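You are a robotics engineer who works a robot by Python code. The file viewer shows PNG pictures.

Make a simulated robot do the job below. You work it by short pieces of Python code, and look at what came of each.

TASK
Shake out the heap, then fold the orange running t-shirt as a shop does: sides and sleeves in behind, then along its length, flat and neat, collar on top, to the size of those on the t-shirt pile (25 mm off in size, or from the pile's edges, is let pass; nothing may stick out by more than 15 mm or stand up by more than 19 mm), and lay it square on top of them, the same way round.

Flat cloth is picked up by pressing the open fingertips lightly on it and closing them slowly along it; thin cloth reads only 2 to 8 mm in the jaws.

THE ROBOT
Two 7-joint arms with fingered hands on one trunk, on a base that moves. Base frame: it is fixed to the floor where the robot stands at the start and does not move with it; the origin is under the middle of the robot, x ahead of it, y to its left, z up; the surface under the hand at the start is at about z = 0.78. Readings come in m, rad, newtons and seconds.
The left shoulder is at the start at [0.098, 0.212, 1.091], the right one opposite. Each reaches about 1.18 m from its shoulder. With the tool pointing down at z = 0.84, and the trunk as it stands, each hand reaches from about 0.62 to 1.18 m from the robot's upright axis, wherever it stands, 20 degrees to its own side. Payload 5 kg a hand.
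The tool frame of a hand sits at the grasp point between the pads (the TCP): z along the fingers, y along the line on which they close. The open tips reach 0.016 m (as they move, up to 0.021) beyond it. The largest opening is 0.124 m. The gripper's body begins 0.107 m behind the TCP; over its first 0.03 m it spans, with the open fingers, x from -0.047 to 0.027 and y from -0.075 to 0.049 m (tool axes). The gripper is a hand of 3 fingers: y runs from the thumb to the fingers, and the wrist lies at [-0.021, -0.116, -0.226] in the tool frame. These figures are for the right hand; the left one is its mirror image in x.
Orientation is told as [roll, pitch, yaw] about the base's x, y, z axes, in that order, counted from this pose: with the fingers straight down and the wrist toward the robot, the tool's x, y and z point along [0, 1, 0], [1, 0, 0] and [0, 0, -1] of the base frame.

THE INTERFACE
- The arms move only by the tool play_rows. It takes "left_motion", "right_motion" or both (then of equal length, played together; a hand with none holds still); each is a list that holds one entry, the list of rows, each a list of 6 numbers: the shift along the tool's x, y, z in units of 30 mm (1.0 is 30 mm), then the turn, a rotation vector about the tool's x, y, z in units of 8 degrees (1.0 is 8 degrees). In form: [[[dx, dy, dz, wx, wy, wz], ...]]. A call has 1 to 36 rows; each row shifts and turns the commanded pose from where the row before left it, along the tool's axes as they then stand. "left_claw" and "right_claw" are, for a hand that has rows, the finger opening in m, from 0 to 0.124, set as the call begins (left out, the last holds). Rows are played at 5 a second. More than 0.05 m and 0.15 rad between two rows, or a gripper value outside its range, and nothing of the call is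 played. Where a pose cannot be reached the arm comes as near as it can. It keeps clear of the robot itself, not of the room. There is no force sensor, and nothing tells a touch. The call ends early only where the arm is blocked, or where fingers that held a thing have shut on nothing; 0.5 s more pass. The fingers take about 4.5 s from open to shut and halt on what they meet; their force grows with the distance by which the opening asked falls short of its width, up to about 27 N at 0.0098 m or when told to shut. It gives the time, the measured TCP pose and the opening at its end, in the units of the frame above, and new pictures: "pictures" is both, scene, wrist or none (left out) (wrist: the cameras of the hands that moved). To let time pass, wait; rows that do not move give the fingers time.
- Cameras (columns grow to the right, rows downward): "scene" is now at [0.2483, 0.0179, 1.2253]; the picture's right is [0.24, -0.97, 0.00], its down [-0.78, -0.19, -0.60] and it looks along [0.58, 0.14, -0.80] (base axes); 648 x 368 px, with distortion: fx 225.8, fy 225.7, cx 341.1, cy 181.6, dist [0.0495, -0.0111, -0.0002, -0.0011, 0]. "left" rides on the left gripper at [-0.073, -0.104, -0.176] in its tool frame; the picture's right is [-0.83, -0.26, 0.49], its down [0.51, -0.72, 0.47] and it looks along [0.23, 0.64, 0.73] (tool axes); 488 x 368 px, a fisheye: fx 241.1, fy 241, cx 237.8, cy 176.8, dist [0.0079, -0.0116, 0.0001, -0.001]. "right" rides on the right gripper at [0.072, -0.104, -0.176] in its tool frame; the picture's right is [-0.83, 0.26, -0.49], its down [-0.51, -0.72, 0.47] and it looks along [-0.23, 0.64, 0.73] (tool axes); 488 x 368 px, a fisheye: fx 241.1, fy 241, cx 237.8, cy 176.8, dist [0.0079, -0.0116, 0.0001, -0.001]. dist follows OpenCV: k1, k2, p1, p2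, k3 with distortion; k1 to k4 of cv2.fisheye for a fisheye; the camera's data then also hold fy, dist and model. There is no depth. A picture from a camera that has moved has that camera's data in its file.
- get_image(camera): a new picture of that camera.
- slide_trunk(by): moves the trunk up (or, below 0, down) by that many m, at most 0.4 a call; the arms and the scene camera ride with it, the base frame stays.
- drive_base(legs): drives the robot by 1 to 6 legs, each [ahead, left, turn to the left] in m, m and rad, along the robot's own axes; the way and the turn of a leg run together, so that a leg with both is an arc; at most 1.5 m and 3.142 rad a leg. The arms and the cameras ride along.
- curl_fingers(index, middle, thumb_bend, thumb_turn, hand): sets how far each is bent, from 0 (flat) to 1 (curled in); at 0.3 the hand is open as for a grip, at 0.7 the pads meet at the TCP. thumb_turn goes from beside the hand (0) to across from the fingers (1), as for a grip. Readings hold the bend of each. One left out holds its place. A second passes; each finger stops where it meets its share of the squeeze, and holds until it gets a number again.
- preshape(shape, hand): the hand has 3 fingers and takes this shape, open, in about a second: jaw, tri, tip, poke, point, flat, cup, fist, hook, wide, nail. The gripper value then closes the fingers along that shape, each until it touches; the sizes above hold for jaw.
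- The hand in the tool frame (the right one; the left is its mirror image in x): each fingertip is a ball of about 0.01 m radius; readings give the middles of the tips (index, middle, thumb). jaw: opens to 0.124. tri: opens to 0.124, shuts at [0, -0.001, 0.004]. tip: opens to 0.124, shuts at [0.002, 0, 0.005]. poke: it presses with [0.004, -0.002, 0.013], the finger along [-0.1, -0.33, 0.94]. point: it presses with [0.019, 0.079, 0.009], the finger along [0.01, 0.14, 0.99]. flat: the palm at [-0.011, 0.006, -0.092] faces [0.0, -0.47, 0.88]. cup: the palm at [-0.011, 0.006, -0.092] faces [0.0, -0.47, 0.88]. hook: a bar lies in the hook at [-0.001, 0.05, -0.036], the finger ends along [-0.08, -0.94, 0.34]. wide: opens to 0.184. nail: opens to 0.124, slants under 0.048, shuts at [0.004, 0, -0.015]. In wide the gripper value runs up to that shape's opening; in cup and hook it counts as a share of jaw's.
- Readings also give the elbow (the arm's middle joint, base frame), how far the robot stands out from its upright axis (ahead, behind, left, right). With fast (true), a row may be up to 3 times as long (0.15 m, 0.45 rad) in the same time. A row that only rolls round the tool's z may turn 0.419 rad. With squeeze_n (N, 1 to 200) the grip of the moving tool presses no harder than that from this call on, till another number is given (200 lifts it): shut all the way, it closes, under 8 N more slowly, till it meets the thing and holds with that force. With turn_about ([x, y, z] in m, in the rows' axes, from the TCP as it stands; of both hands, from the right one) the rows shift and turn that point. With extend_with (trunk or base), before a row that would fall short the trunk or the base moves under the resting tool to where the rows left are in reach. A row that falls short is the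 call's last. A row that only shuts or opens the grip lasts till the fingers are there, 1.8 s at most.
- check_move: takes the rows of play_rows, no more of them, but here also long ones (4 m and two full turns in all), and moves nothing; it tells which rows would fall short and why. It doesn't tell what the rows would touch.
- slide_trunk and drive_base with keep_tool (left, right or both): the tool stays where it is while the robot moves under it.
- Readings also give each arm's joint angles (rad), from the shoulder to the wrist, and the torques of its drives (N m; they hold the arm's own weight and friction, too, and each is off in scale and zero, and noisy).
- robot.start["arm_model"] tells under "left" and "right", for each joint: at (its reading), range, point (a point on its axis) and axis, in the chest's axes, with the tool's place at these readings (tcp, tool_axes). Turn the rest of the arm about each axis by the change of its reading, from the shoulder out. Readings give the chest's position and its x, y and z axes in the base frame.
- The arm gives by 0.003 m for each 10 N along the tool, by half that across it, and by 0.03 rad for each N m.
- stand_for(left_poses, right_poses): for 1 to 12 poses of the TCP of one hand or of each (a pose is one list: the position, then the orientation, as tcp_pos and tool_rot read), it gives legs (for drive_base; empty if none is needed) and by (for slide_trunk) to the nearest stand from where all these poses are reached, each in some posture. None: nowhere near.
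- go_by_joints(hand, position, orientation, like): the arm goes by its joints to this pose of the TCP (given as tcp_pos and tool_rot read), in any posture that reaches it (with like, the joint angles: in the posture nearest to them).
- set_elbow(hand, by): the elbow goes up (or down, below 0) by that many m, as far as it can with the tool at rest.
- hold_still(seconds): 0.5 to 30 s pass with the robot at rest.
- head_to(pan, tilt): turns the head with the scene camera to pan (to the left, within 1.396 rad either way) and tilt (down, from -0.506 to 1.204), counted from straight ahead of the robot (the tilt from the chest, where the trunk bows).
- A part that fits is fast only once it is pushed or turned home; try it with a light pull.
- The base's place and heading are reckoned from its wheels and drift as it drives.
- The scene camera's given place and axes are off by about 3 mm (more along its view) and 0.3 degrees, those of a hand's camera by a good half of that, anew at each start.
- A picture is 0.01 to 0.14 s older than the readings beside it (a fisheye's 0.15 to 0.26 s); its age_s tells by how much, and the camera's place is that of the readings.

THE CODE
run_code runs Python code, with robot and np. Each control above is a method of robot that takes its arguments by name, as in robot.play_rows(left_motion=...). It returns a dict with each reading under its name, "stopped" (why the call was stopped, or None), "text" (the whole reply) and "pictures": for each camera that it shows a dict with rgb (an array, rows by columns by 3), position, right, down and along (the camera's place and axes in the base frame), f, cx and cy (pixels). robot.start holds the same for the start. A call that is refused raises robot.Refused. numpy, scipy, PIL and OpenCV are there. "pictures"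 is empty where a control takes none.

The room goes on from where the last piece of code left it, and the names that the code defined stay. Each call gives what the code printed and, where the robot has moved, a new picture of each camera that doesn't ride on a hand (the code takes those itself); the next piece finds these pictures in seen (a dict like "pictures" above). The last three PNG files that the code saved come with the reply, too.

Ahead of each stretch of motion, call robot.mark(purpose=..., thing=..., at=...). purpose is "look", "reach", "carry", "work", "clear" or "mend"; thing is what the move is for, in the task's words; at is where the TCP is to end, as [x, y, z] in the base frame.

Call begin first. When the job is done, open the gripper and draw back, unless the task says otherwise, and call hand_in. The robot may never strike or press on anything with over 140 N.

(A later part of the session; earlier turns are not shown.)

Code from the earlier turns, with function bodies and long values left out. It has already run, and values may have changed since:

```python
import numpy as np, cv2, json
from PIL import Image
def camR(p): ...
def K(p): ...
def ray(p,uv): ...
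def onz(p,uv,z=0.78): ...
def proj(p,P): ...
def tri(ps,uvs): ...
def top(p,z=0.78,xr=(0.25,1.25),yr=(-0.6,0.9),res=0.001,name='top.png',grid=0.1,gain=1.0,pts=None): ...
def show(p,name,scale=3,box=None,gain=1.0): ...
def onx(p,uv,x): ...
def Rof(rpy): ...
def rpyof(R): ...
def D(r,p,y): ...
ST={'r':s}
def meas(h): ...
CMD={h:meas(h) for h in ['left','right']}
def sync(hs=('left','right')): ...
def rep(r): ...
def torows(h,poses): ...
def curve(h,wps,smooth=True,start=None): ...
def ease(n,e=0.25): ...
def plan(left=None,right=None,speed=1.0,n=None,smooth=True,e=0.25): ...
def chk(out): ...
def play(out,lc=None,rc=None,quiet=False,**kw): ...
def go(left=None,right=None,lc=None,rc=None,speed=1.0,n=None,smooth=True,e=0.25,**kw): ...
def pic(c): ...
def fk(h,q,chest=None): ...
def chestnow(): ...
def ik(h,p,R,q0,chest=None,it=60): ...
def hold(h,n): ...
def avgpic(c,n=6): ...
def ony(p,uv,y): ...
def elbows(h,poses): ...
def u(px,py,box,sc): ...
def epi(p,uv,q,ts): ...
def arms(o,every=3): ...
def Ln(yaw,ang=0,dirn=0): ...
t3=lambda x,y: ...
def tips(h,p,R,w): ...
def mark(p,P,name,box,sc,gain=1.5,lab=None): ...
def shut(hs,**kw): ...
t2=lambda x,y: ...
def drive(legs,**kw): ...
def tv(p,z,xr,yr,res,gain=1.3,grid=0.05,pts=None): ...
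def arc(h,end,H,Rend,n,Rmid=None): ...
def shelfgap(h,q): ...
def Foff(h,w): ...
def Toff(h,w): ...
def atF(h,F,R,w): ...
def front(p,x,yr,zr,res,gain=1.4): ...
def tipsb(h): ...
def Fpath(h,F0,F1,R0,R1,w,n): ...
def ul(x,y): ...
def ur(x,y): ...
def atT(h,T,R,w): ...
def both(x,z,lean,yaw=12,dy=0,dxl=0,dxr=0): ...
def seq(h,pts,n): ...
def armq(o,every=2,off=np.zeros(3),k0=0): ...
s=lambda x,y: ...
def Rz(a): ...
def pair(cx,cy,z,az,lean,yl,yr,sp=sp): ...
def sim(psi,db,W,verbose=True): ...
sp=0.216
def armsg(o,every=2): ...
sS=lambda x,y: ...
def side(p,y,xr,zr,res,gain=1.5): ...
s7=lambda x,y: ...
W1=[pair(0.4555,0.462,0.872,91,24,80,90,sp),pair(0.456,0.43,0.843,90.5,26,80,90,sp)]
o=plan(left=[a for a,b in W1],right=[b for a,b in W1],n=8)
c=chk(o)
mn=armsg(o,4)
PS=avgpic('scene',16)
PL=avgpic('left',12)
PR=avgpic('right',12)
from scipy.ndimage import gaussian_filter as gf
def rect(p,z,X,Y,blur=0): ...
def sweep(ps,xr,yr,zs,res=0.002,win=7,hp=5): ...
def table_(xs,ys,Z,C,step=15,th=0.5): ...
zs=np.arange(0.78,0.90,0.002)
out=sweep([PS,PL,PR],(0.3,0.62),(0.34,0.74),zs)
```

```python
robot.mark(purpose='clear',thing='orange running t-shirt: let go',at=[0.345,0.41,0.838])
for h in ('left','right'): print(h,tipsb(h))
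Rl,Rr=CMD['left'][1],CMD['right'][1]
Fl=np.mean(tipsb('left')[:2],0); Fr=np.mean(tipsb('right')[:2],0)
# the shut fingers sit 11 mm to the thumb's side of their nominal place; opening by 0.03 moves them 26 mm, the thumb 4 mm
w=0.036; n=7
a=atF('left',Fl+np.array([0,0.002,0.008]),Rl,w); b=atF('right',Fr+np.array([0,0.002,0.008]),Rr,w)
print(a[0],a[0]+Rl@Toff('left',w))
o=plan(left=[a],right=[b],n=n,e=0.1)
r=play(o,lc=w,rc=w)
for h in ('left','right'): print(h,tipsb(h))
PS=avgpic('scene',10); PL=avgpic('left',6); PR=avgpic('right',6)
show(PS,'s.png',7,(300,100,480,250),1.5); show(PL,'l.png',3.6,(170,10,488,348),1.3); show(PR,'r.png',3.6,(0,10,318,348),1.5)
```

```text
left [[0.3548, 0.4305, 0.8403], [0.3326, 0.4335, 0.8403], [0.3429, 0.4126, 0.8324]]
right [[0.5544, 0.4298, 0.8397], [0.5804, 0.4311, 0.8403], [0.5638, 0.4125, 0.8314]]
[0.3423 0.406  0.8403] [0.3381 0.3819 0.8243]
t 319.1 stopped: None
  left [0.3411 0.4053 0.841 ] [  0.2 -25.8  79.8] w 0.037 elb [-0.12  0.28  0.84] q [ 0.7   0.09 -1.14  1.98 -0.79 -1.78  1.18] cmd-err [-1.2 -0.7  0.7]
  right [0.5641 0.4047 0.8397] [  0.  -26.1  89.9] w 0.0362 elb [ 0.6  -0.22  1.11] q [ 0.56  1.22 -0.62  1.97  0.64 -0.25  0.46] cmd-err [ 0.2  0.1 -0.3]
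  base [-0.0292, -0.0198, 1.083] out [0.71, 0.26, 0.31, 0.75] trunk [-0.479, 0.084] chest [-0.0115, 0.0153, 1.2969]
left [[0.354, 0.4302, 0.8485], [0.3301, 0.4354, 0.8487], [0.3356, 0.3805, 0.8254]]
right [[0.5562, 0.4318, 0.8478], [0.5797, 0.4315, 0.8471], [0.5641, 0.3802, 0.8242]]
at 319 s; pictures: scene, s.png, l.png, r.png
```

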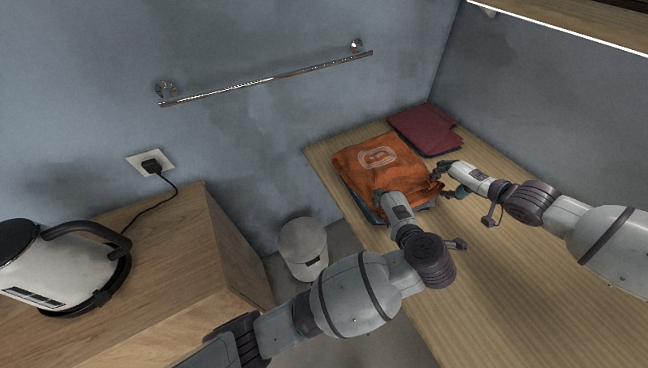

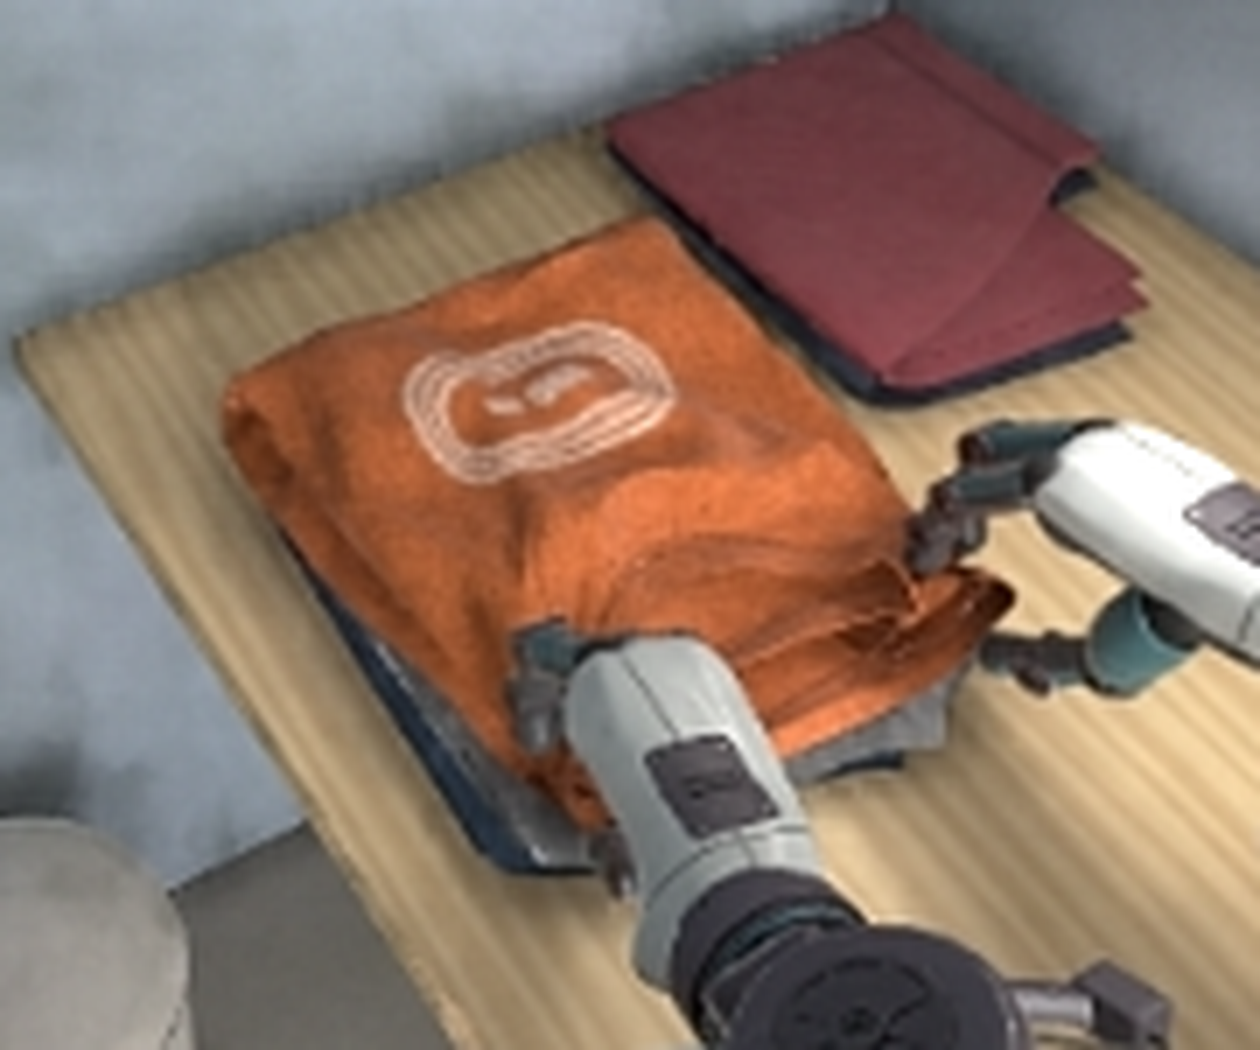

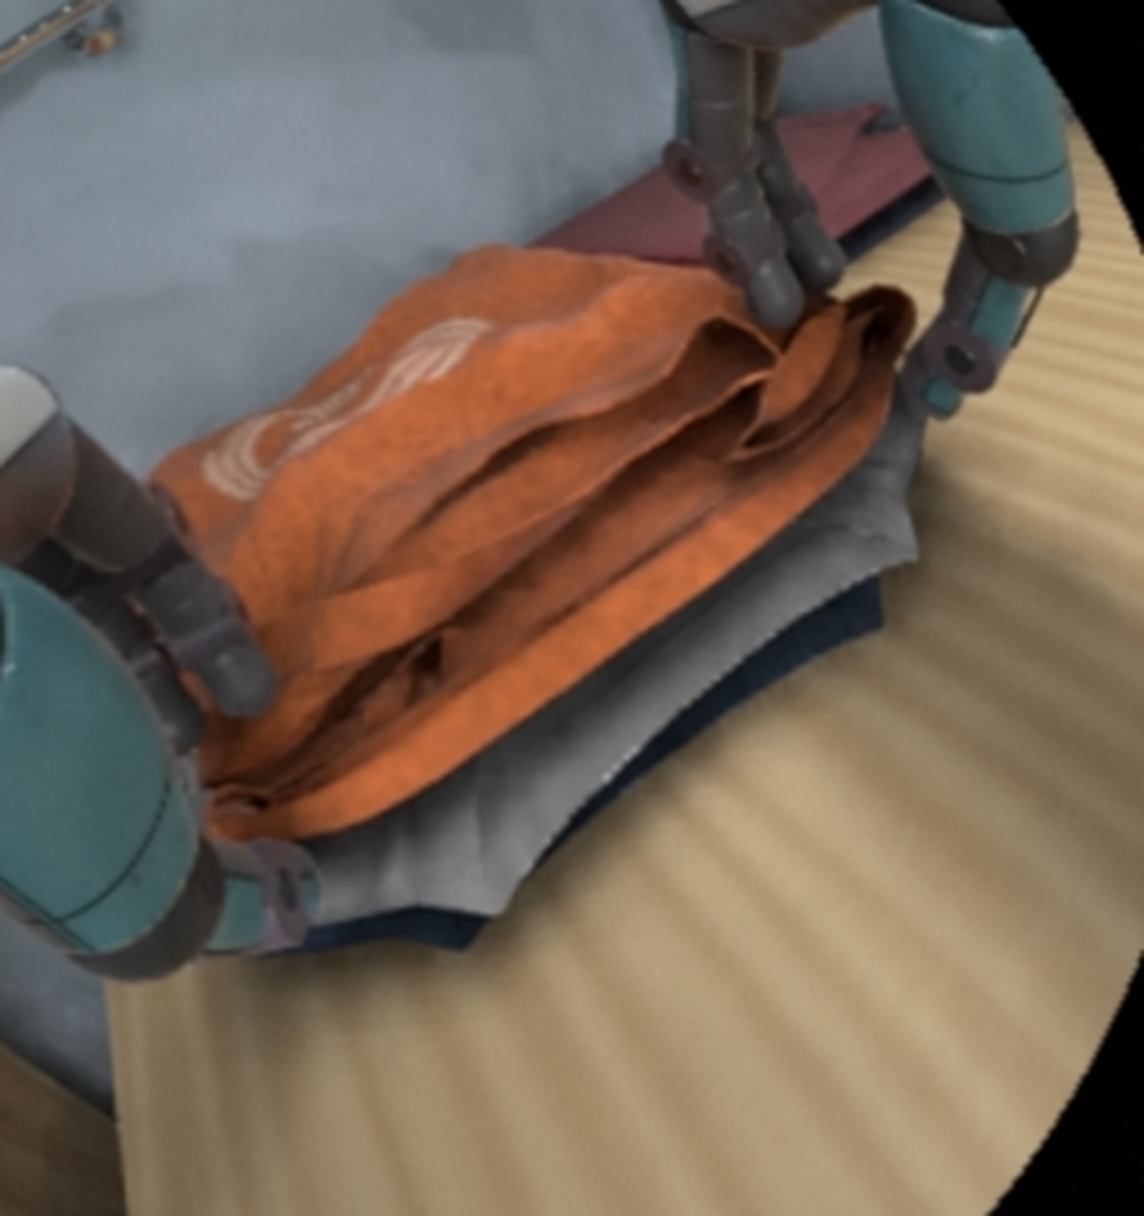

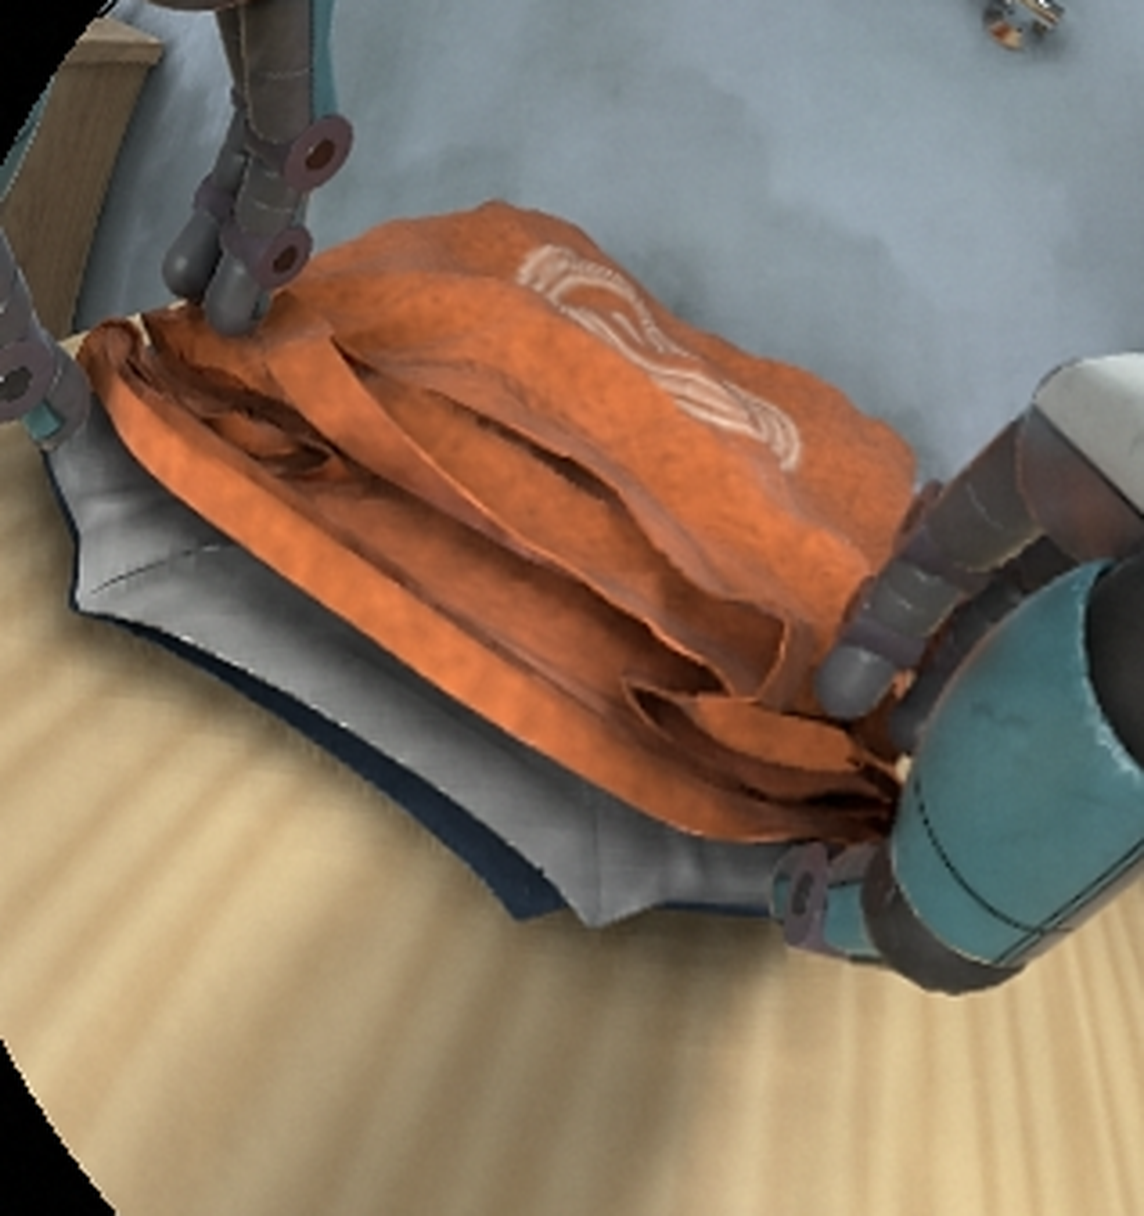

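```python
PS=avgpic('scene',16); PL=avgpic('left',14); PR=avgpic('right',14); PL40,PR40,PS40=PL,PR,PS
def shw(p,box,sc,gain,gamma=0.8):
    a=np.clip((p['rgb']/255*gain),0,1)**gamma*255
    return np.array(Image.fromarray(a.astype(np.uint8)).crop(box).resize((int((box[2]-box[0])*sc),int((box[3]-box[1])*sc)),Image.BICUBIC))
bL1=(210,160,320,270); bR1=(10,70,120,180); bL2=(345,65,455,175); bR2=(160,160,270,270)
Image.fromarray(np.hstack([shw(PL,bL1,7,1.4),shw(PR,bR1,7,1.5)])).save('l.png')
Image.fromarray(np.hstack([shw(PL,bL2,7,1.4),shw(PR,bR2,7,1.5)])).save('r.png')
out=sweep([PL,PR],(0.3,0.61),(0.36,0.52),np.arange(0.79,0.88,0.0015),res=0.001,win=5,hp=6); table_(*out,step=10,th=0.6)
Image.fromarray(np.hstack([tv(q_,0.84,(0.28,0.64),(0.35,0.53),0.0004,1.6,0.02) for q_ in (PS,PL,PR)])).save('top.png')
```

```text
0.52  0.51  0.50  0.49  0.48  0.47  0.46  0.45  0.44  0.43  0.42  0.41  0.40  0.39  0.38  0.37  0.36
0.610   869   808   808     .     .     .   863   863   827   830   832   790   793   794   797   802   803
0.600   826   863   851     .   790   792     .     .     .   836   839   838     .   874   800   803   805
0.590   827   862   863     .   790   793   796     .   844     .     .     .   853     .     .   803   805
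0.580   851     .     .     .     .   797     .   847   845   845   824   842   842     .   865   868   808
0.570   851   853   853     .     .     .   821   814   847   872   827   832   841     .     .     .   805
0.560   851   853   854   856   856   829     .   806   845   827   833   826   835   790     .     .   808
0.550   848   851   854   856   857   859     .   860   854   815   820   800   812   790   792     .   799
0.540   850   851   829   857   857   859   860   860   854   793   799   805   814   792   793   793   797
0.530   848   848   842   836   838   842   848   853   847   847   827   830   815   792   792   793     .
0.520   832   844   841   838   838   841   844   845   844   826   827   829   832   821   796   796     .
0.510   838   841   842   836   833   838   839   841   844   838   830   829   814   793   799   800   845
0.500   850   848   836   792   835   838   836   839   833   836   838   839   815   823   802   803   838
0.490   850   842   838   792   839   838   836   809   833   838   838   841   845   796   803   806   805
0.480   844   842   838   839   842   841   809   815   815   827   835   839   847   823   805   809   820
0.470   839   838   836   841   842   842   811   818   812   818   833   832   836   860   830   836   838
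0.460   839   839   836   839   841   842   845   814   823   827   833   832   836   841   830   832   832
0.450   815   817   838   841   830   842   845   817   823   827   830   841   847   841   842   832   821
0.440   817   823   826   830   830   833   847   851   856   860   863   866   842   842   845   836   821
0.430   823   829   832   835   836   838   845   847   823   826   836   841   842   797   833   838   839
0.420   824   829   833   838   842   844   845   847   823   826   829   845   790   796   832   841   821
0.410   857   857   845   845   842   844   847   826   830   836   842   850   796   827   833   841   841
0.400     .     .   866   847   841   842     .   827   833   838   841   811   820   827   835   839   841
0.390   830   853   848     .   841     .     .   829   833   838   839   814   821   827   833   835   835
0.380   790   862   853   848   841   820     .     .   823   830   826   814   820   827   829   829   826
0.370   820     .   850   878   878   878   877   815   821   824   806   812   820   826   826   800   799
0.360   848   848   796   802   808     .     .   811   866   835   839   814   821   824   803   802   799
0.350   862   790   863   802     .     .     .   808   815   847   842     .     .   803   806   803   877
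0.340     .   878   814   817   818   821   823   811     .   848   835     .     .   805   805     .     .
0.330     .     .   814   841   872   868     .     .     .   851   836   878     .   838     .   824   824
0.320   815   817   878   841     .     .     .     .     .   850   878     .   790     .     .     .   824
0.310     .     .   878   841     .     .     .     .   865     .     .     .     .     .   868     .     .
at 319 s; pictures: l.png, r.png, top.png
```

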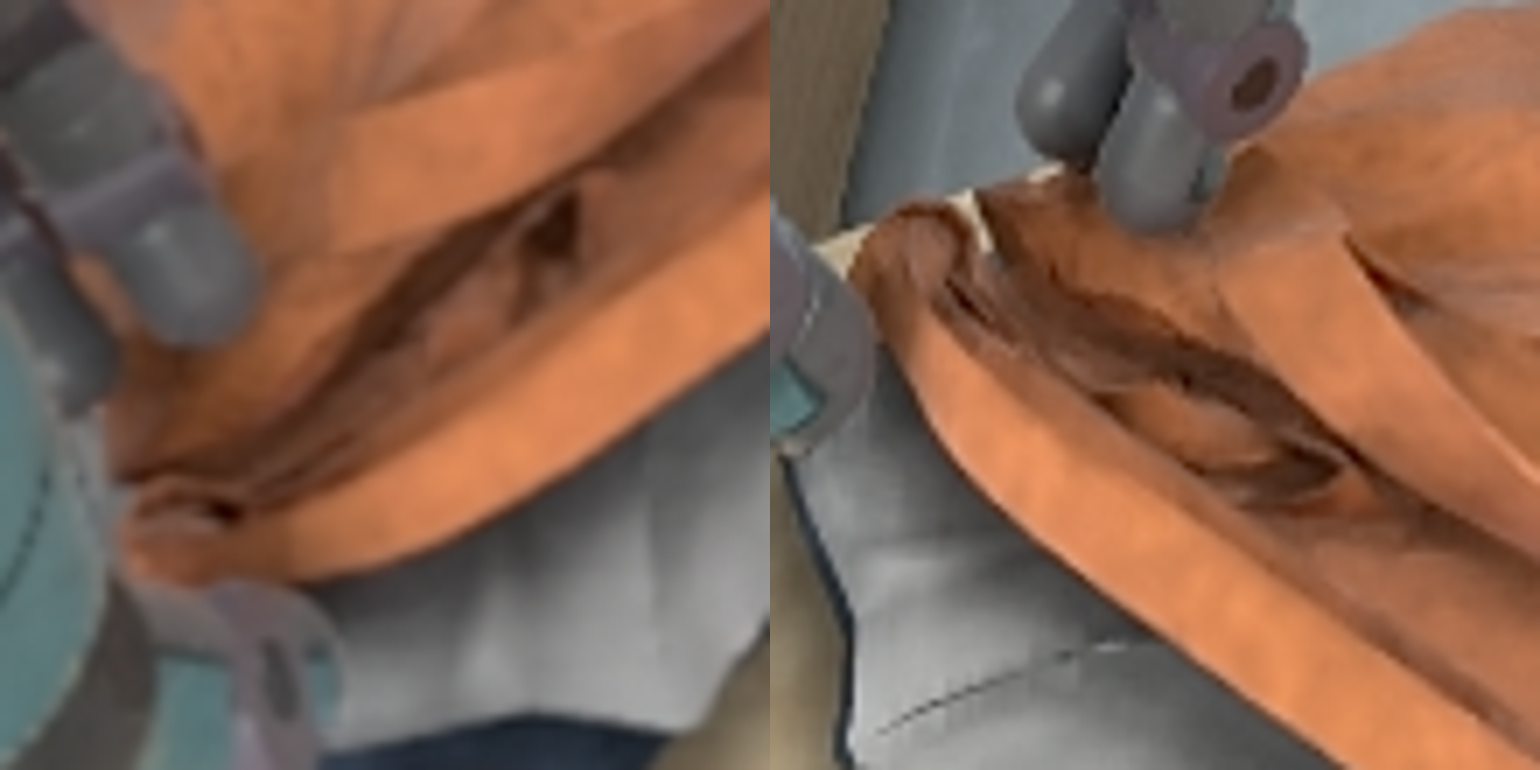

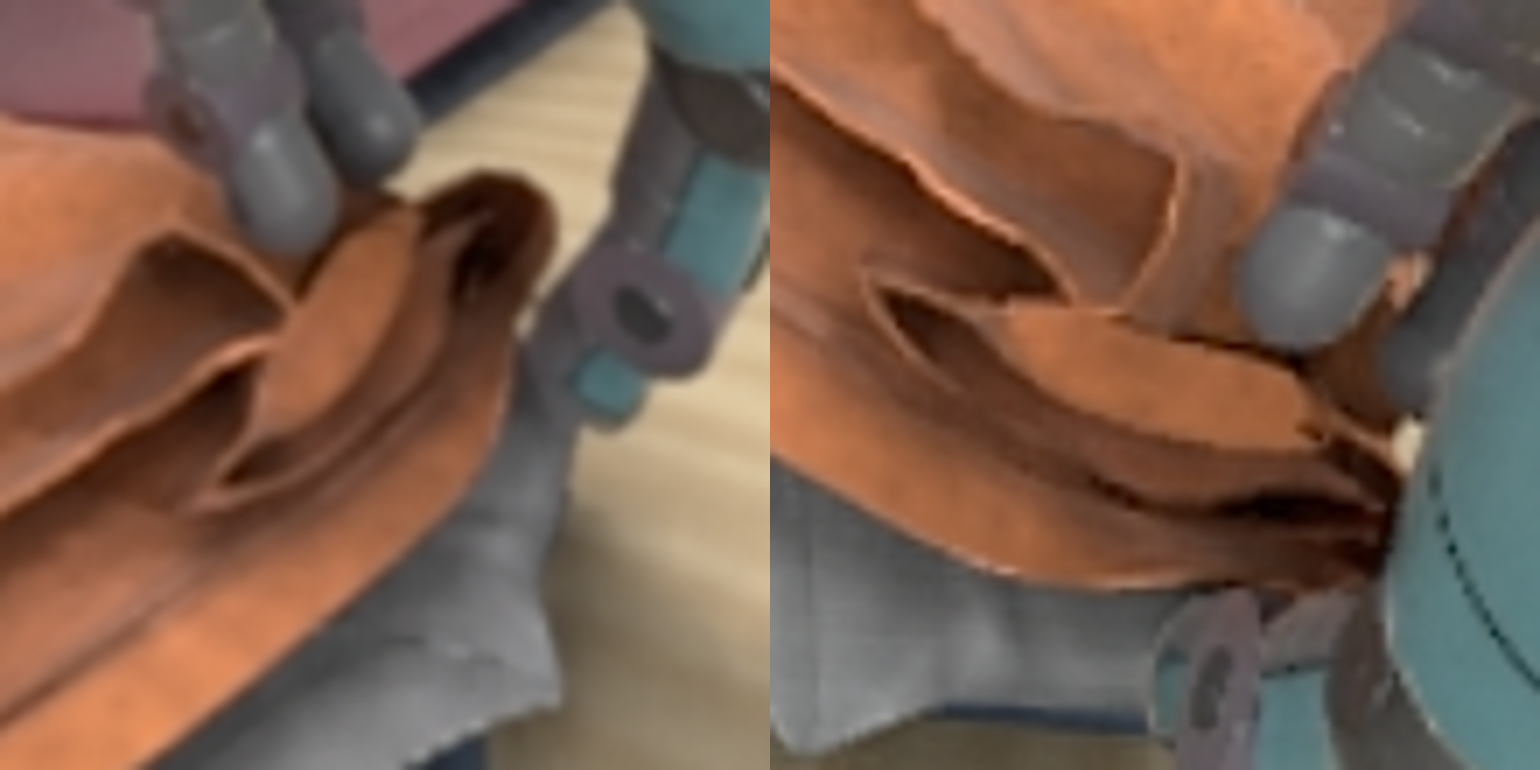

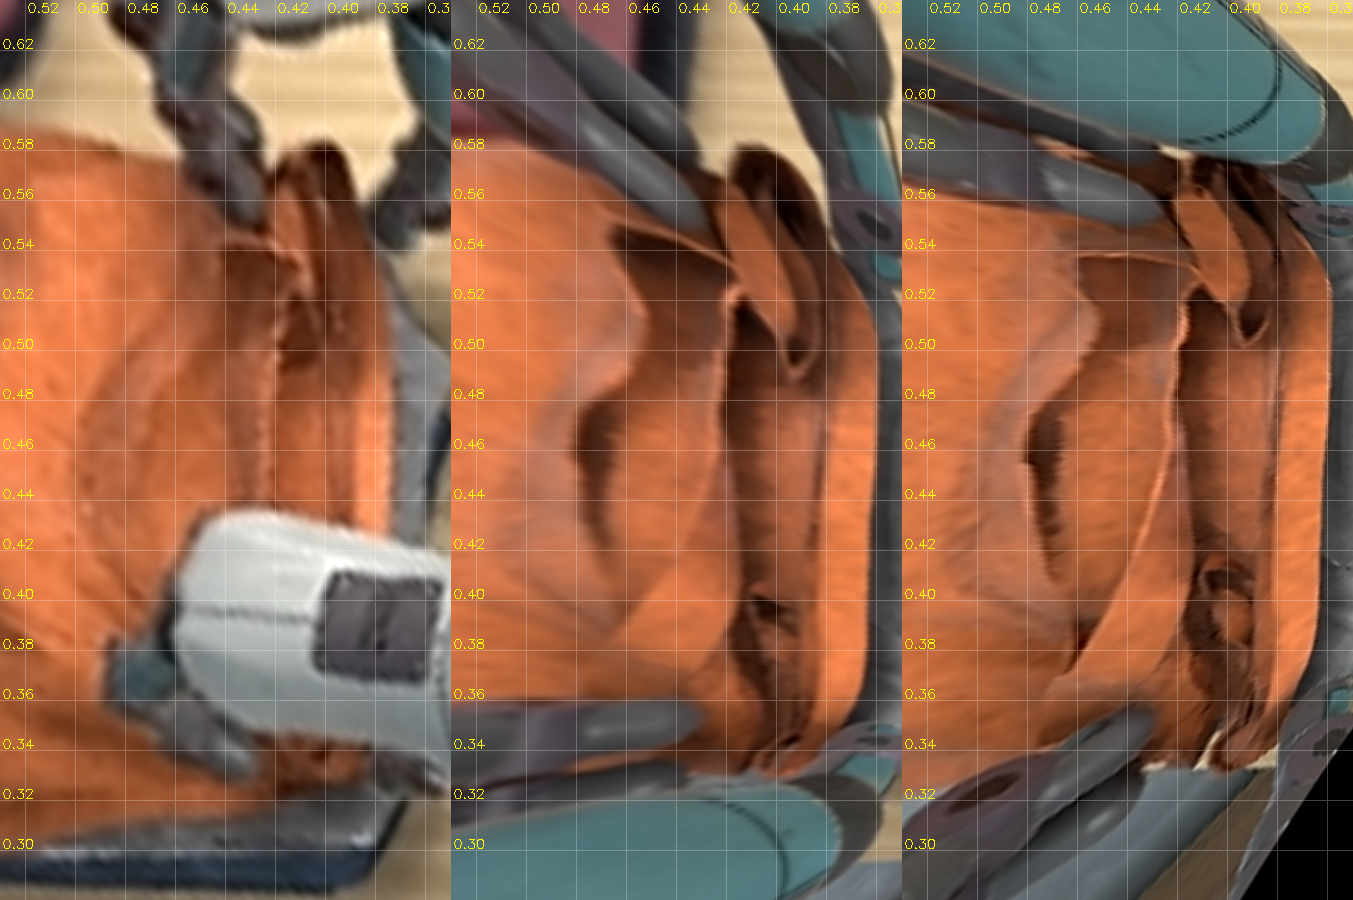

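```python
Rc=Ln(68,50,68); Rs=Ln(102,48,102); w=0.032
pl0=CMD['left'][0]; pr0=CMD['right'][0]
Wl=[(pl0+np.array([0.005,-0.005,0.03]),Ln(78,30,78)),atT('left',[0.42,0.385,0.866],Ln(71,45,71),w),atT('left',[0.449,0.400,0.848],Rc,w),atT('left',[0.451,0.406,0.828],Rc,w),atT('left',[0.459,0.437,0.826],Rc,w)]
Wr=[(pr0+np.array([0.0,-0.005,0.028]),Ln(92,30,92)),atT('right',[0.57,0.355,0.86],Ln(98,42,98),w),atT('right',[0.572,0.35,0.858],Rs,w)]
o=plan(left=Wl[:3],right=Wr,speed=0.6)
oa={'left':list(o['left'])+seq('left',[o['left'][-1]]+Wl[3:],2)+[(np.array([0.46,0.41,0.90]),Rc)],'right':list(o['right'])+[o['right'][-1]]*4+[(np.array([0.555,0.415,0.86]),Rs)]}
c=chk(oa); armsg(oa,2)
def campos(h,pose): return pose[0]+pose[1]@np.array([0.072 if h=='right' else -0.073,-0.104,-0.176])
print([round(np.linalg.norm(campos('left',a)-campos('right',b)),3) for a,b in zip(oa['left'],oa['right'])])
```

```text
CHECK 13 rows: every row is in reach
left fingertips at the last pose, as now bent (base frame): [[0.475, 0.426, 0.919], [0.453, 0.435, 0.919], [0.454, 0.394, 0.876]]
right fingertips at the last pose, as now bent (base frame): [[0.543, 0.435, 0.877], [0.566, 0.44, 0.877], [0.559, 0.398, 0.836]]
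 0 | l wr[0.28 0.2  1.  ] el[-0.12  0.28  0.84] q[ 0.7  0.1 -1.2  2.  -0.8 -1.8  1.2] e0.000 sh0.41 | r wr[0.59 0.2  1.  ] el[ 0.6  -0.23  1.12] q[ 0.5  1.2 -0.6  2.   0.7 -0.2  0.5] e0.000 sh0.09
 2 | l wr[0.29 0.19 1.  ] el[-0.11  0.29  0.84] q[ 0.7  0.1 -1.2  2.  -0.9 -1.7  1.2] e0.000 sh0.41 | r wr[0.6  0.17 1.  ] el[ 0.61 -0.25  1.14] q[ 0.5  1.3 -0.6  2.   0.6 -0.   0.5] e0.000 sh0.07
 4 | l wr[0.31 0.18 0.98] el[-0.09  0.31  0.85] q[ 0.8  0.1 -1.3  1.9 -1.  -1.7  1.2] e0.000 sh0.40 | r wr[0.62 0.15 0.98] el[ 0.6  -0.26  1.16] q[ 0.4  1.3 -0.5  2.   0.6  0.2  0.5] e0.000 sh0.07
 6 | l wr[0.34 0.19 0.94] el[-0.08  0.32  0.86] q[ 0.8  0.1 -1.3  1.8 -1.  -1.6  1.3] e0.000 sh0.41 | r wr[0.64 0.13 0.95] el[ 0.6  -0.26  1.16] q[ 0.4  1.3 -0.6  1.9  0.6  0.4  0.5] e0.000 sh0.06
 8 | l wr[0.34 0.2  0.92] el[-0.08  0.32  0.86] q[ 0.8  0.1 -1.3  1.7 -1.  -1.5  1.4] e0.000 sh0.42 | r wr[0.64 0.13 0.95] el[ 0.6  -0.26  1.15] q[ 0.4  1.3 -0.6  1.9  0.6  0.4  0.5] e0.000 sh0.07
10 | l wr[0.35 0.21 0.91] el[-0.08  0.33  0.87] q[ 0.9  0.1 -1.3  1.7 -1.  -1.5  1.4] e0.000 sh0.43 | r wr[0.64 0.13 0.95] el[ 0.6  -0.26  1.15] q[ 0.4  1.3 -0.6  1.9  0.6  0.4  0.5] e0.000 sh0.07
12 | l wr[0.35 0.19 0.96] el[-0.07  0.32  0.87] q[ 0.9  0.  -1.3  1.8 -1.  -1.6  1.3] e0.000 sh0.39 | r wr[0.63 0.18 0.92] el[ 0.6  -0.22  1.1 ] q[ 0.5  1.2 -0.7  1.8  0.4  0.3  0.6] e0.000 sh0.12
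[np.float64(0.112), np.float64(0.118), np.float64(0.118), np.float64(0.112), np.float64(0.105), np.float64(0.1), np.float64(0.102), np.float64(0.105), np.float64(0.108), np.float64(0.111), np.float64(0.116), np.float64(0.123), np.float64(0.082)]
at 319 s; pictures: scene
```

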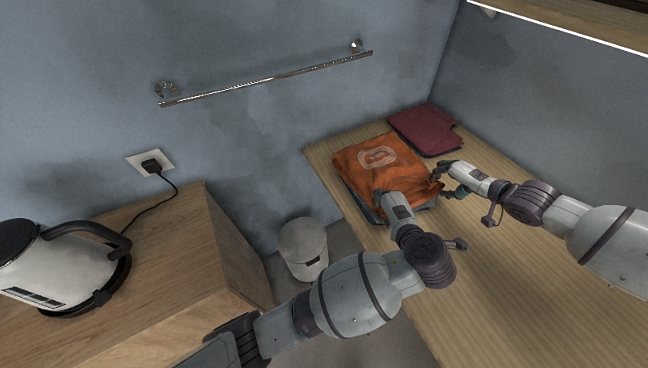

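```python
robot.mark(purpose='mend',thing='orange running t-shirt: draw the collar half out over the hem',at=[0.455,0.415,0.87])
r=robot.set_elbow(hand='right',by=-0.13); ST['r']=r; print(r['right_elbow'],r['right_joint angles'],r['stopped'])
o=plan(left=Wl[:3],right=Wr,speed=0.6)
c=chk(o); armsg(o,2)
if 'every row' in c['text']:
    r=play(o,lc=w)
    for h in ('left','right'): print(h,tipsb(h))
    PS=avgpic('scene',6); PL=avgpic('left',6); PR=avgpic('right',6)
    show(PS,'s.png',7,(300,100,480,250),1.5); show(PL,'l.png',3.6,(130,10,488,330),1.3); show(PR,'r.png',3.6,(0,40,358,360),1.5)
```

```text
[0.5119, -0.2361, 0.9821] [0.295, 0.89, -0.119, 1.972, 1.047, -0.552, -0.206] None
CHECK 8 rows: every row is in reach
left fingertips at the last pose, as now bent (base frame): [[0.47, 0.43, 0.89], [0.448, 0.439, 0.89], [0.448, 0.397, 0.847]]
right fingertips at the last pose, as now bent (base frame): [[0.556, 0.385, 0.898], [0.58, 0.39, 0.898], [0.573, 0.348, 0.857]]
 0 | l wr[0.28 0.2  1.  ] el[-0.12  0.28  0.84] q[ 0.7  0.1 -1.2  2.  -0.8 -1.8  1.2] e0.000 sh0.41 | r wr[0.59 0.2  1.  ] el[ 0.52 -0.24  0.99] q[ 0.3  0.9 -0.1  2.   1.1 -0.5 -0.2] e0.000 sh0.22
 2 | l wr[0.29 0.19 1.  ] el[-0.11  0.29  0.84] q[ 0.7  0.1 -1.2  2.  -0.9 -1.7  1.2] e0.000 sh0.41 | r wr[0.6  0.17 1.  ] el[ 0.54 -0.27  1.03] q[ 0.2  1.  -0.1  2.   1.4 -0.3 -0.5] e0.000 sh0.20
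 4 | l wr[0.31 0.18 0.98] el[-0.09  0.31  0.85] q[ 0.8  0.1 -1.3  1.9 -1.  -1.7  1.2] e0.000 sh0.40 | r wr[0.62 0.15 0.98] el[ 0.5  -0.28  1.  ] q[ 0.1  0.9  0.   2.   1.8 -0.4 -1. ] e0.000 sh0.23
 6 | l wr[0.34 0.19 0.94] el[-0.08  0.32  0.86] q[ 0.8  0.1 -1.3  1.8 -1.  -1.6  1.3] e0.000 sh0.41 | r wr[0.64 0.13 0.95] el[ 0.45 -0.27  0.94] q[ 0.1  0.7  0.1  1.9  2.  -0.6 -1.3] e0.000 sh0.26
 7 | l wr[0.34 0.19 0.93] el[-0.08  0.32  0.86] q[ 0.9  0.1 -1.3  1.7 -1.  -1.5  1.4] e0.000 sh0.42 | r wr[0.64 0.13 0.95] el[ 0.44 -0.27  0.94] q[ 0.1  0.7  0.2  1.9  2.1 -0.6 -1.3] e0.000 sh0.27
t 322.5 stopped: stopped in row 5 (left hand): the held thing left the tool; the commanded pose is now the measured one
  left [0.3911 0.3996 0.8862] [ -0.2 -39.5  73.6] w 0.0307 elb [-0.1   0.3   0.85] q [ 0.79  0.07 -1.26  1.94 -0.94 -1.69  1.2 ] cmd-err [-63.3 -13.9  15.1]
  right [0.5659 0.3805 0.8788] [  0.2 -38.1  95.9] w 0.0362 elb [ 0.53 -0.28  1.03] q [ 0.16  1.   -0.05  1.97  1.75 -0.32 -0.85] cmd-err [-2.9 15.5 -1.7]
  base [-0.0292, -0.0198, 1.083] out [0.68, 0.26, 0.3, 0.71] trunk [-0.478, 0.085] chest [-0.0115, 0.0159, 1.2959]
clock: 322.5
left_tcp_pos: [0.3911, 0.3996, 0.8862]
left_tool_rot: [-0.003, -0.689, 1.284]
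left_grip_width: 0.0307
left_shape: jaw
left_bend: [0.6, 0.6, 0.61, 1.0]
left_fingertips: [[-0.0086, 0.0263, 0.0053], [0.0167, 0.0265, 0.005], [0.0009, -0.0271, 0.004]]
left_joint angles: [0.787, 0.073, -1.262, 1.937, -0.937, -1.693, 1.203]
left_joint torques: [13.72, -16.48, 8.21, 10.43, -2.02, 0.56, 0.07]
left_elbow: [-0.0991, 0.3032, 0.85]
right_tcp_pos: [0.5659, 0.3805, 0.8788]
right_tool_rot: [0.004, -0.665, 1.674]
right_grip_width: 0.0362
right_shape: jaw
right_bend: [0.58, 0.58, 0.58, 1.0]
right_f
left [[0.4061, 0.4199, 0.8988], [0.3818, 0.427, 0.8991], [0.3851, 0.3822, 0.8659]]
right [[0.5555, 0.4044, 0.8923], [0.5788, 0.4067, 0.8915], [0.568, 0.3599, 0.8586]]
at 322 s; pictures: scene, s.png, l.png, r.png
```

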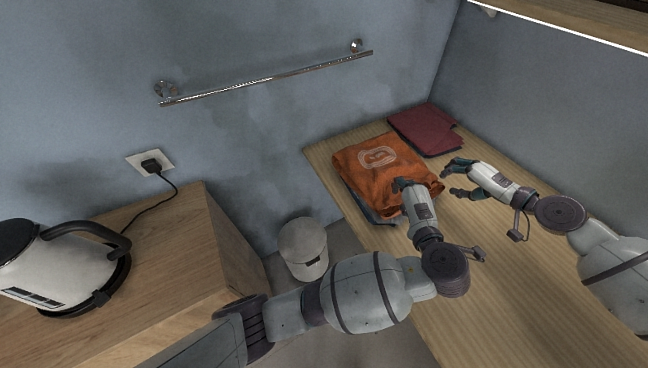

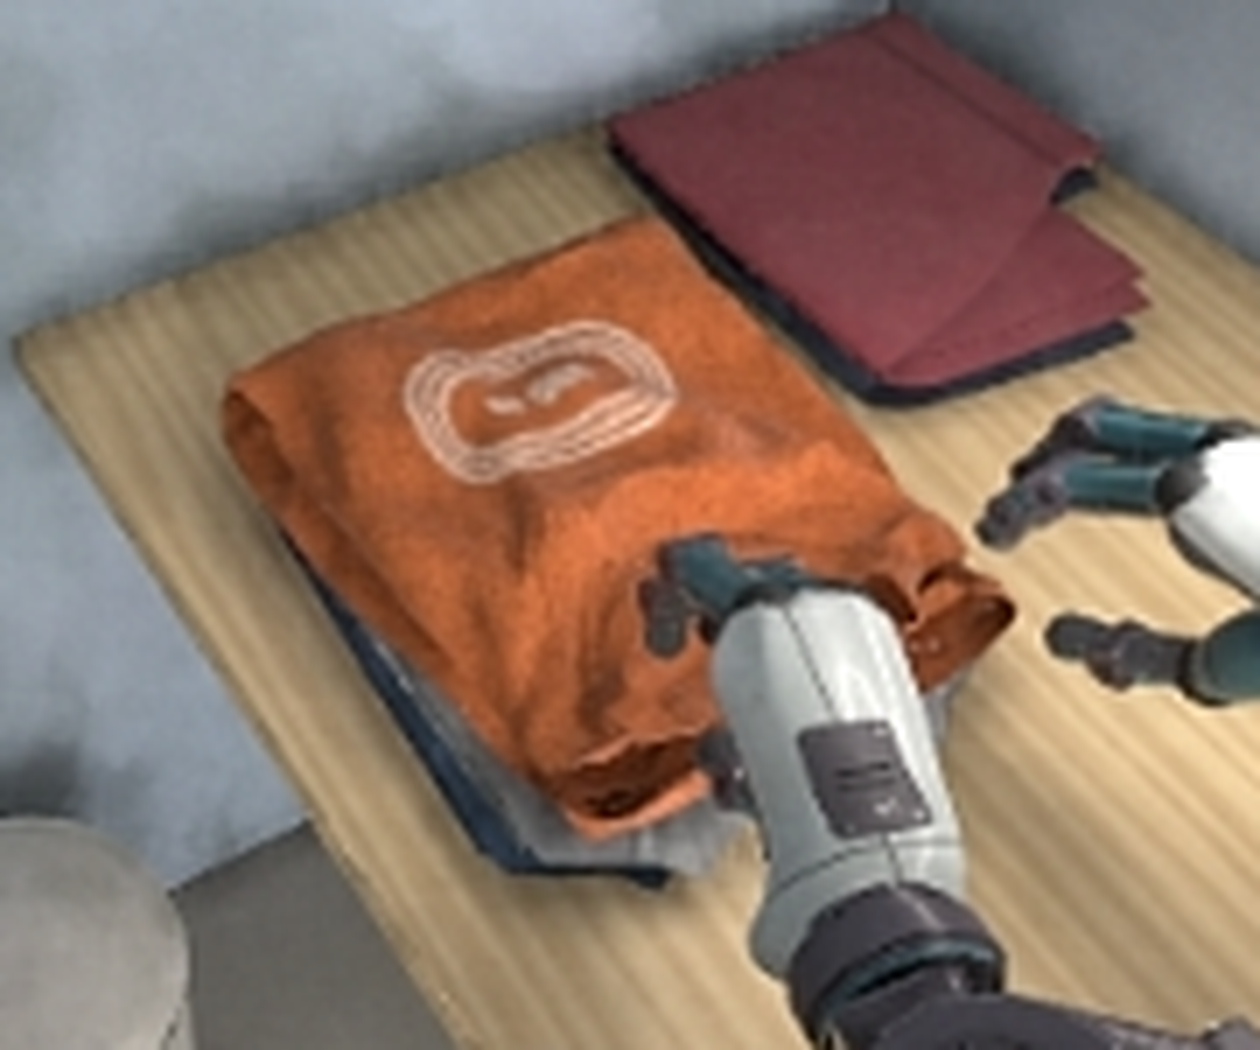

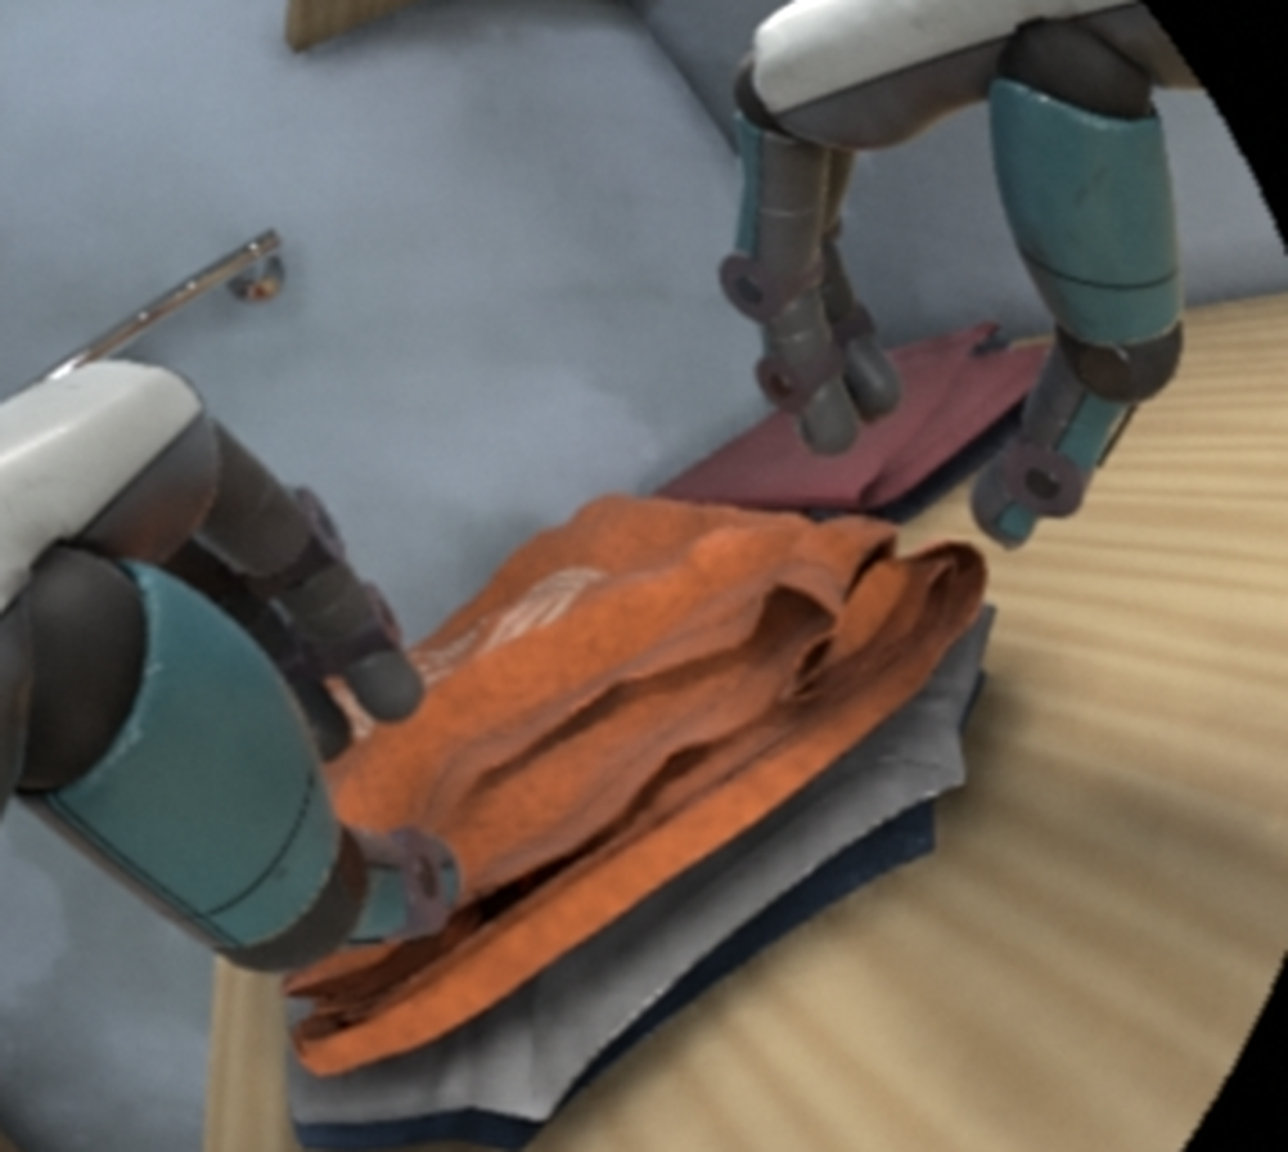

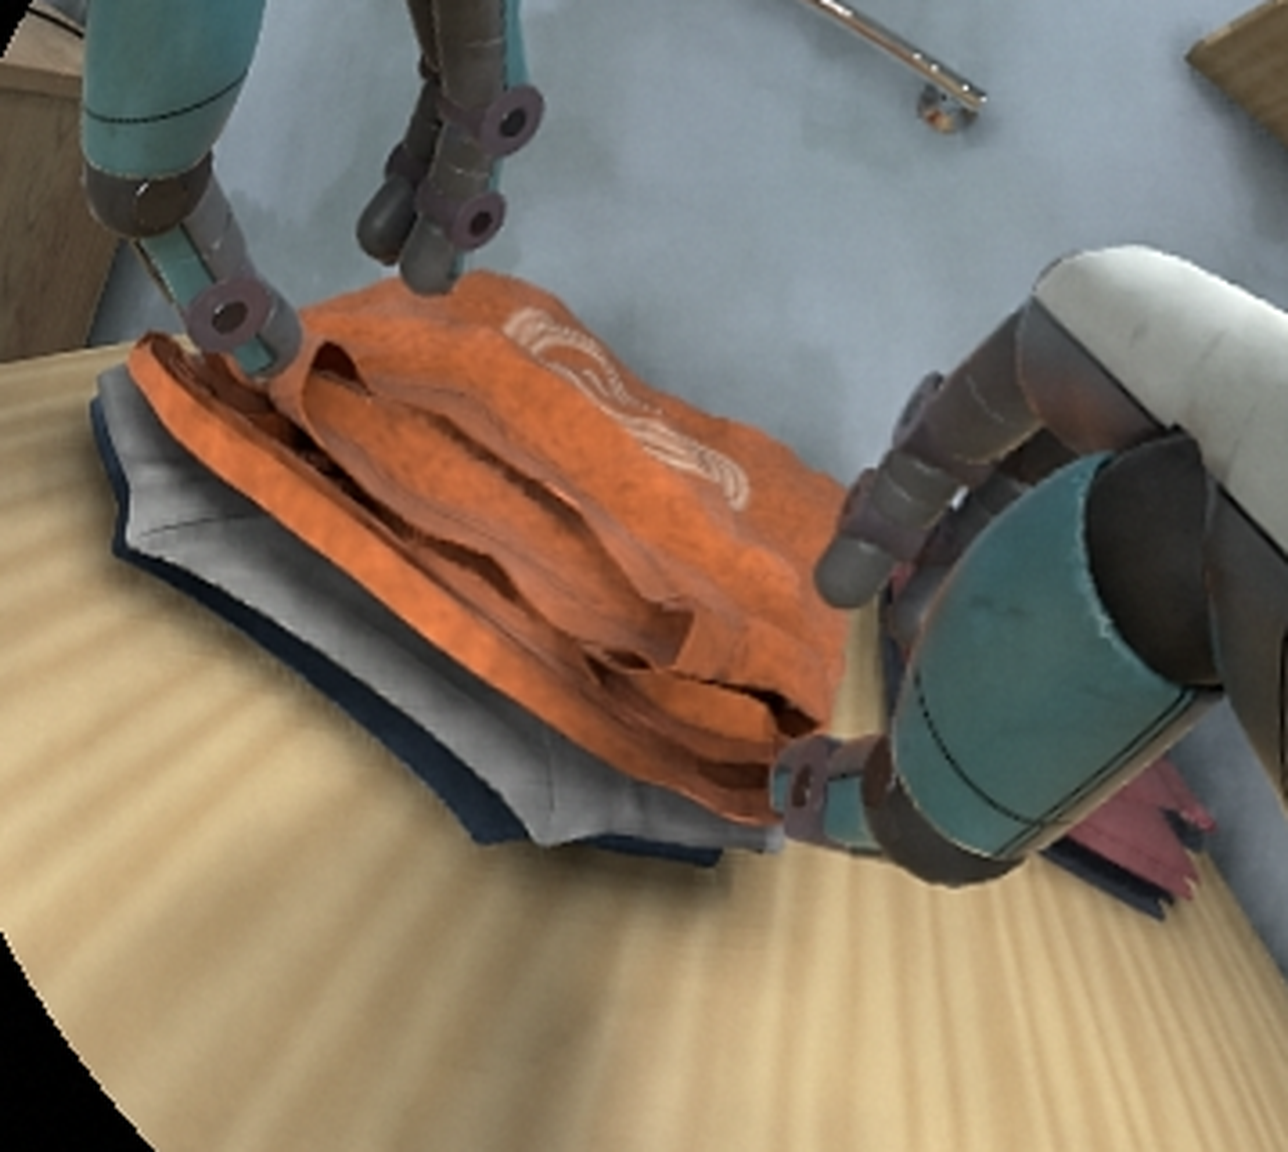

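```python
PS=avgpic('scene',16); PL=avgpic('left',14); PR=avgpic('right',14); PL41,PR41,PS41=PL,PR,PS
print(PL['position'],PR['position'])
Image.fromarray(np.vstack([np.hstack([tv(q_,zz,(0.29,0.62),(0.35,0.52),0.0004,1.6,0.02) for q_ in (PS,PL,PR)]) for zz in (0.845,)])).save('top.png')
bL1=(195,215,305,325); bR1=(20,95,130,205); bL2=(320,125,420,225); bR2=(150,180,250,280)
Image.fromarray(np.vstack([np.hstack([shw(PL,bL1,6,1.4),shw(PR,bR1,6,1.5)]),np.hstack([shw(PL,bL2,6.6,1.4),shw(PR,bR2,6.6,1.5)])])).save('l.png')
Image.fromarray(shw(PS,(362,165,452,230),14,1.5)).save('s.png')
out=sweep([PL,PR],(0.3,0.61),(0.36,0.52),np.arange(0.79,0.88,0.0015),res=0.001,win=5,hp=6); table_(*out,step=10,th=0.65)
```

```text
[0.4058 0.1944 0.9558] [0.5147 0.1825 0.9538]
       0.52  0.51  0.50  0.49  0.48  0.47  0.46  0.45  0.44  0.43  0.42  0.41  0.40  0.39  0.38  0.37  0.36
0.610   827   827   829     .   799   803     .   790   792   793   826   802   805   805   805   824   824
0.600     .     .     .     .     .     .     .     .     .     .     .     .   806   806   808   808   808
0.590   803     .   830   832   833   869   869     .     .     .     .   793   808   806   808   806   806
0.580   809     .     .   818   824   868   868     .     .     .   793   794     .     .     .     .   827
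0.570   860   860   860     .     .   829     .     .     .   871   790   790     .     .     .     .   806
0.560   860   860   857     .   826     .   790   792   818   823   790   790   790   790     .     .   799
0.550   850   860   859   844     .     .     .   794   799   815   790   790   790   790   793     .   800
0.540   853   853   856   857     .     .   848   850     .   806     .     .   790   792   793   796   796
0.530   853   848   832   835   839   842   847     .     .   848   847     .   790   793   793   794   872
0.520   844   845   811   871   839   842   847   836     .     .   845     .   799   803     .     .   872
0.510   842   851     .     .     .   835   836   838   839   827   830     .     .   805   802   805   805
0.500   877   850   841     .   836   841   842   838   839   829     .   794   800   806   805   808   818
0.490   844   844     .   835   839   841   842   842   835   839   833   793   792   799   806   820   820
0.480   844   868   869   878     .   839   841   844   847   832   835   838   839     .     .     .   820
0.470   841   877   824   829   833   838   841   844   845   847   832   835   793   800   808   818   818
0.460   824   824   826   830   833   833   841   844   844   848   851   794   793   808     .   820   820
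0.450   824   824   827   832   836   833   836   821   821   850   853   856   862   865   869   872   790
0.440   824   826   827   824   829   832   836   820   823   848   853   794   862   866   871   823   820
0.430   826   826   835   839   830   833   814   841   845   850   853   794   792     .     .   824   818
0.420   856   854   848   830   832   833   844   842   847   799   790   796   790   853   856   860   823
0.410   854   853   827   842   835   841   844   839   793   790   790   796   790   799   806   860   821
0.400     .     .   851   842   841   842   844   790   800   806   792   796   790   799   856   856   851
0.390   809   812   853   877   877   790   790   794   799   803   808   800   803   790   853     .   824
0.380   862   857     .   877     .   790   792   796   790   794   796   800   805   829   805   806   823
0.370   841   854   794   800   848   809   790   790   790   790   793   797   803   802   806   806   806
0.360   842   851     .   800   848   802   806   790   790   790   790   817   803   803   808   817   817
0.350     .     .     .   799   803   806   809   812   796   806   790     .   803   808   814   817   805
0.340   847   790   794   799   802   805   808   790     .     .     .     .     .   809   815   815   803
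0.330   838   793   797   797     .     .     .     .   841     .     .   860     .   811   812     .   805
0.320   790   790   790     .     .     .     .   838   839     .     .     .   835     .     .     .   803
0.310   851     .   814     .     .     .   835   836   859     .     .     .     .   800   803   805   803
at 322 s; pictures: top.png, l.png, s.png
```

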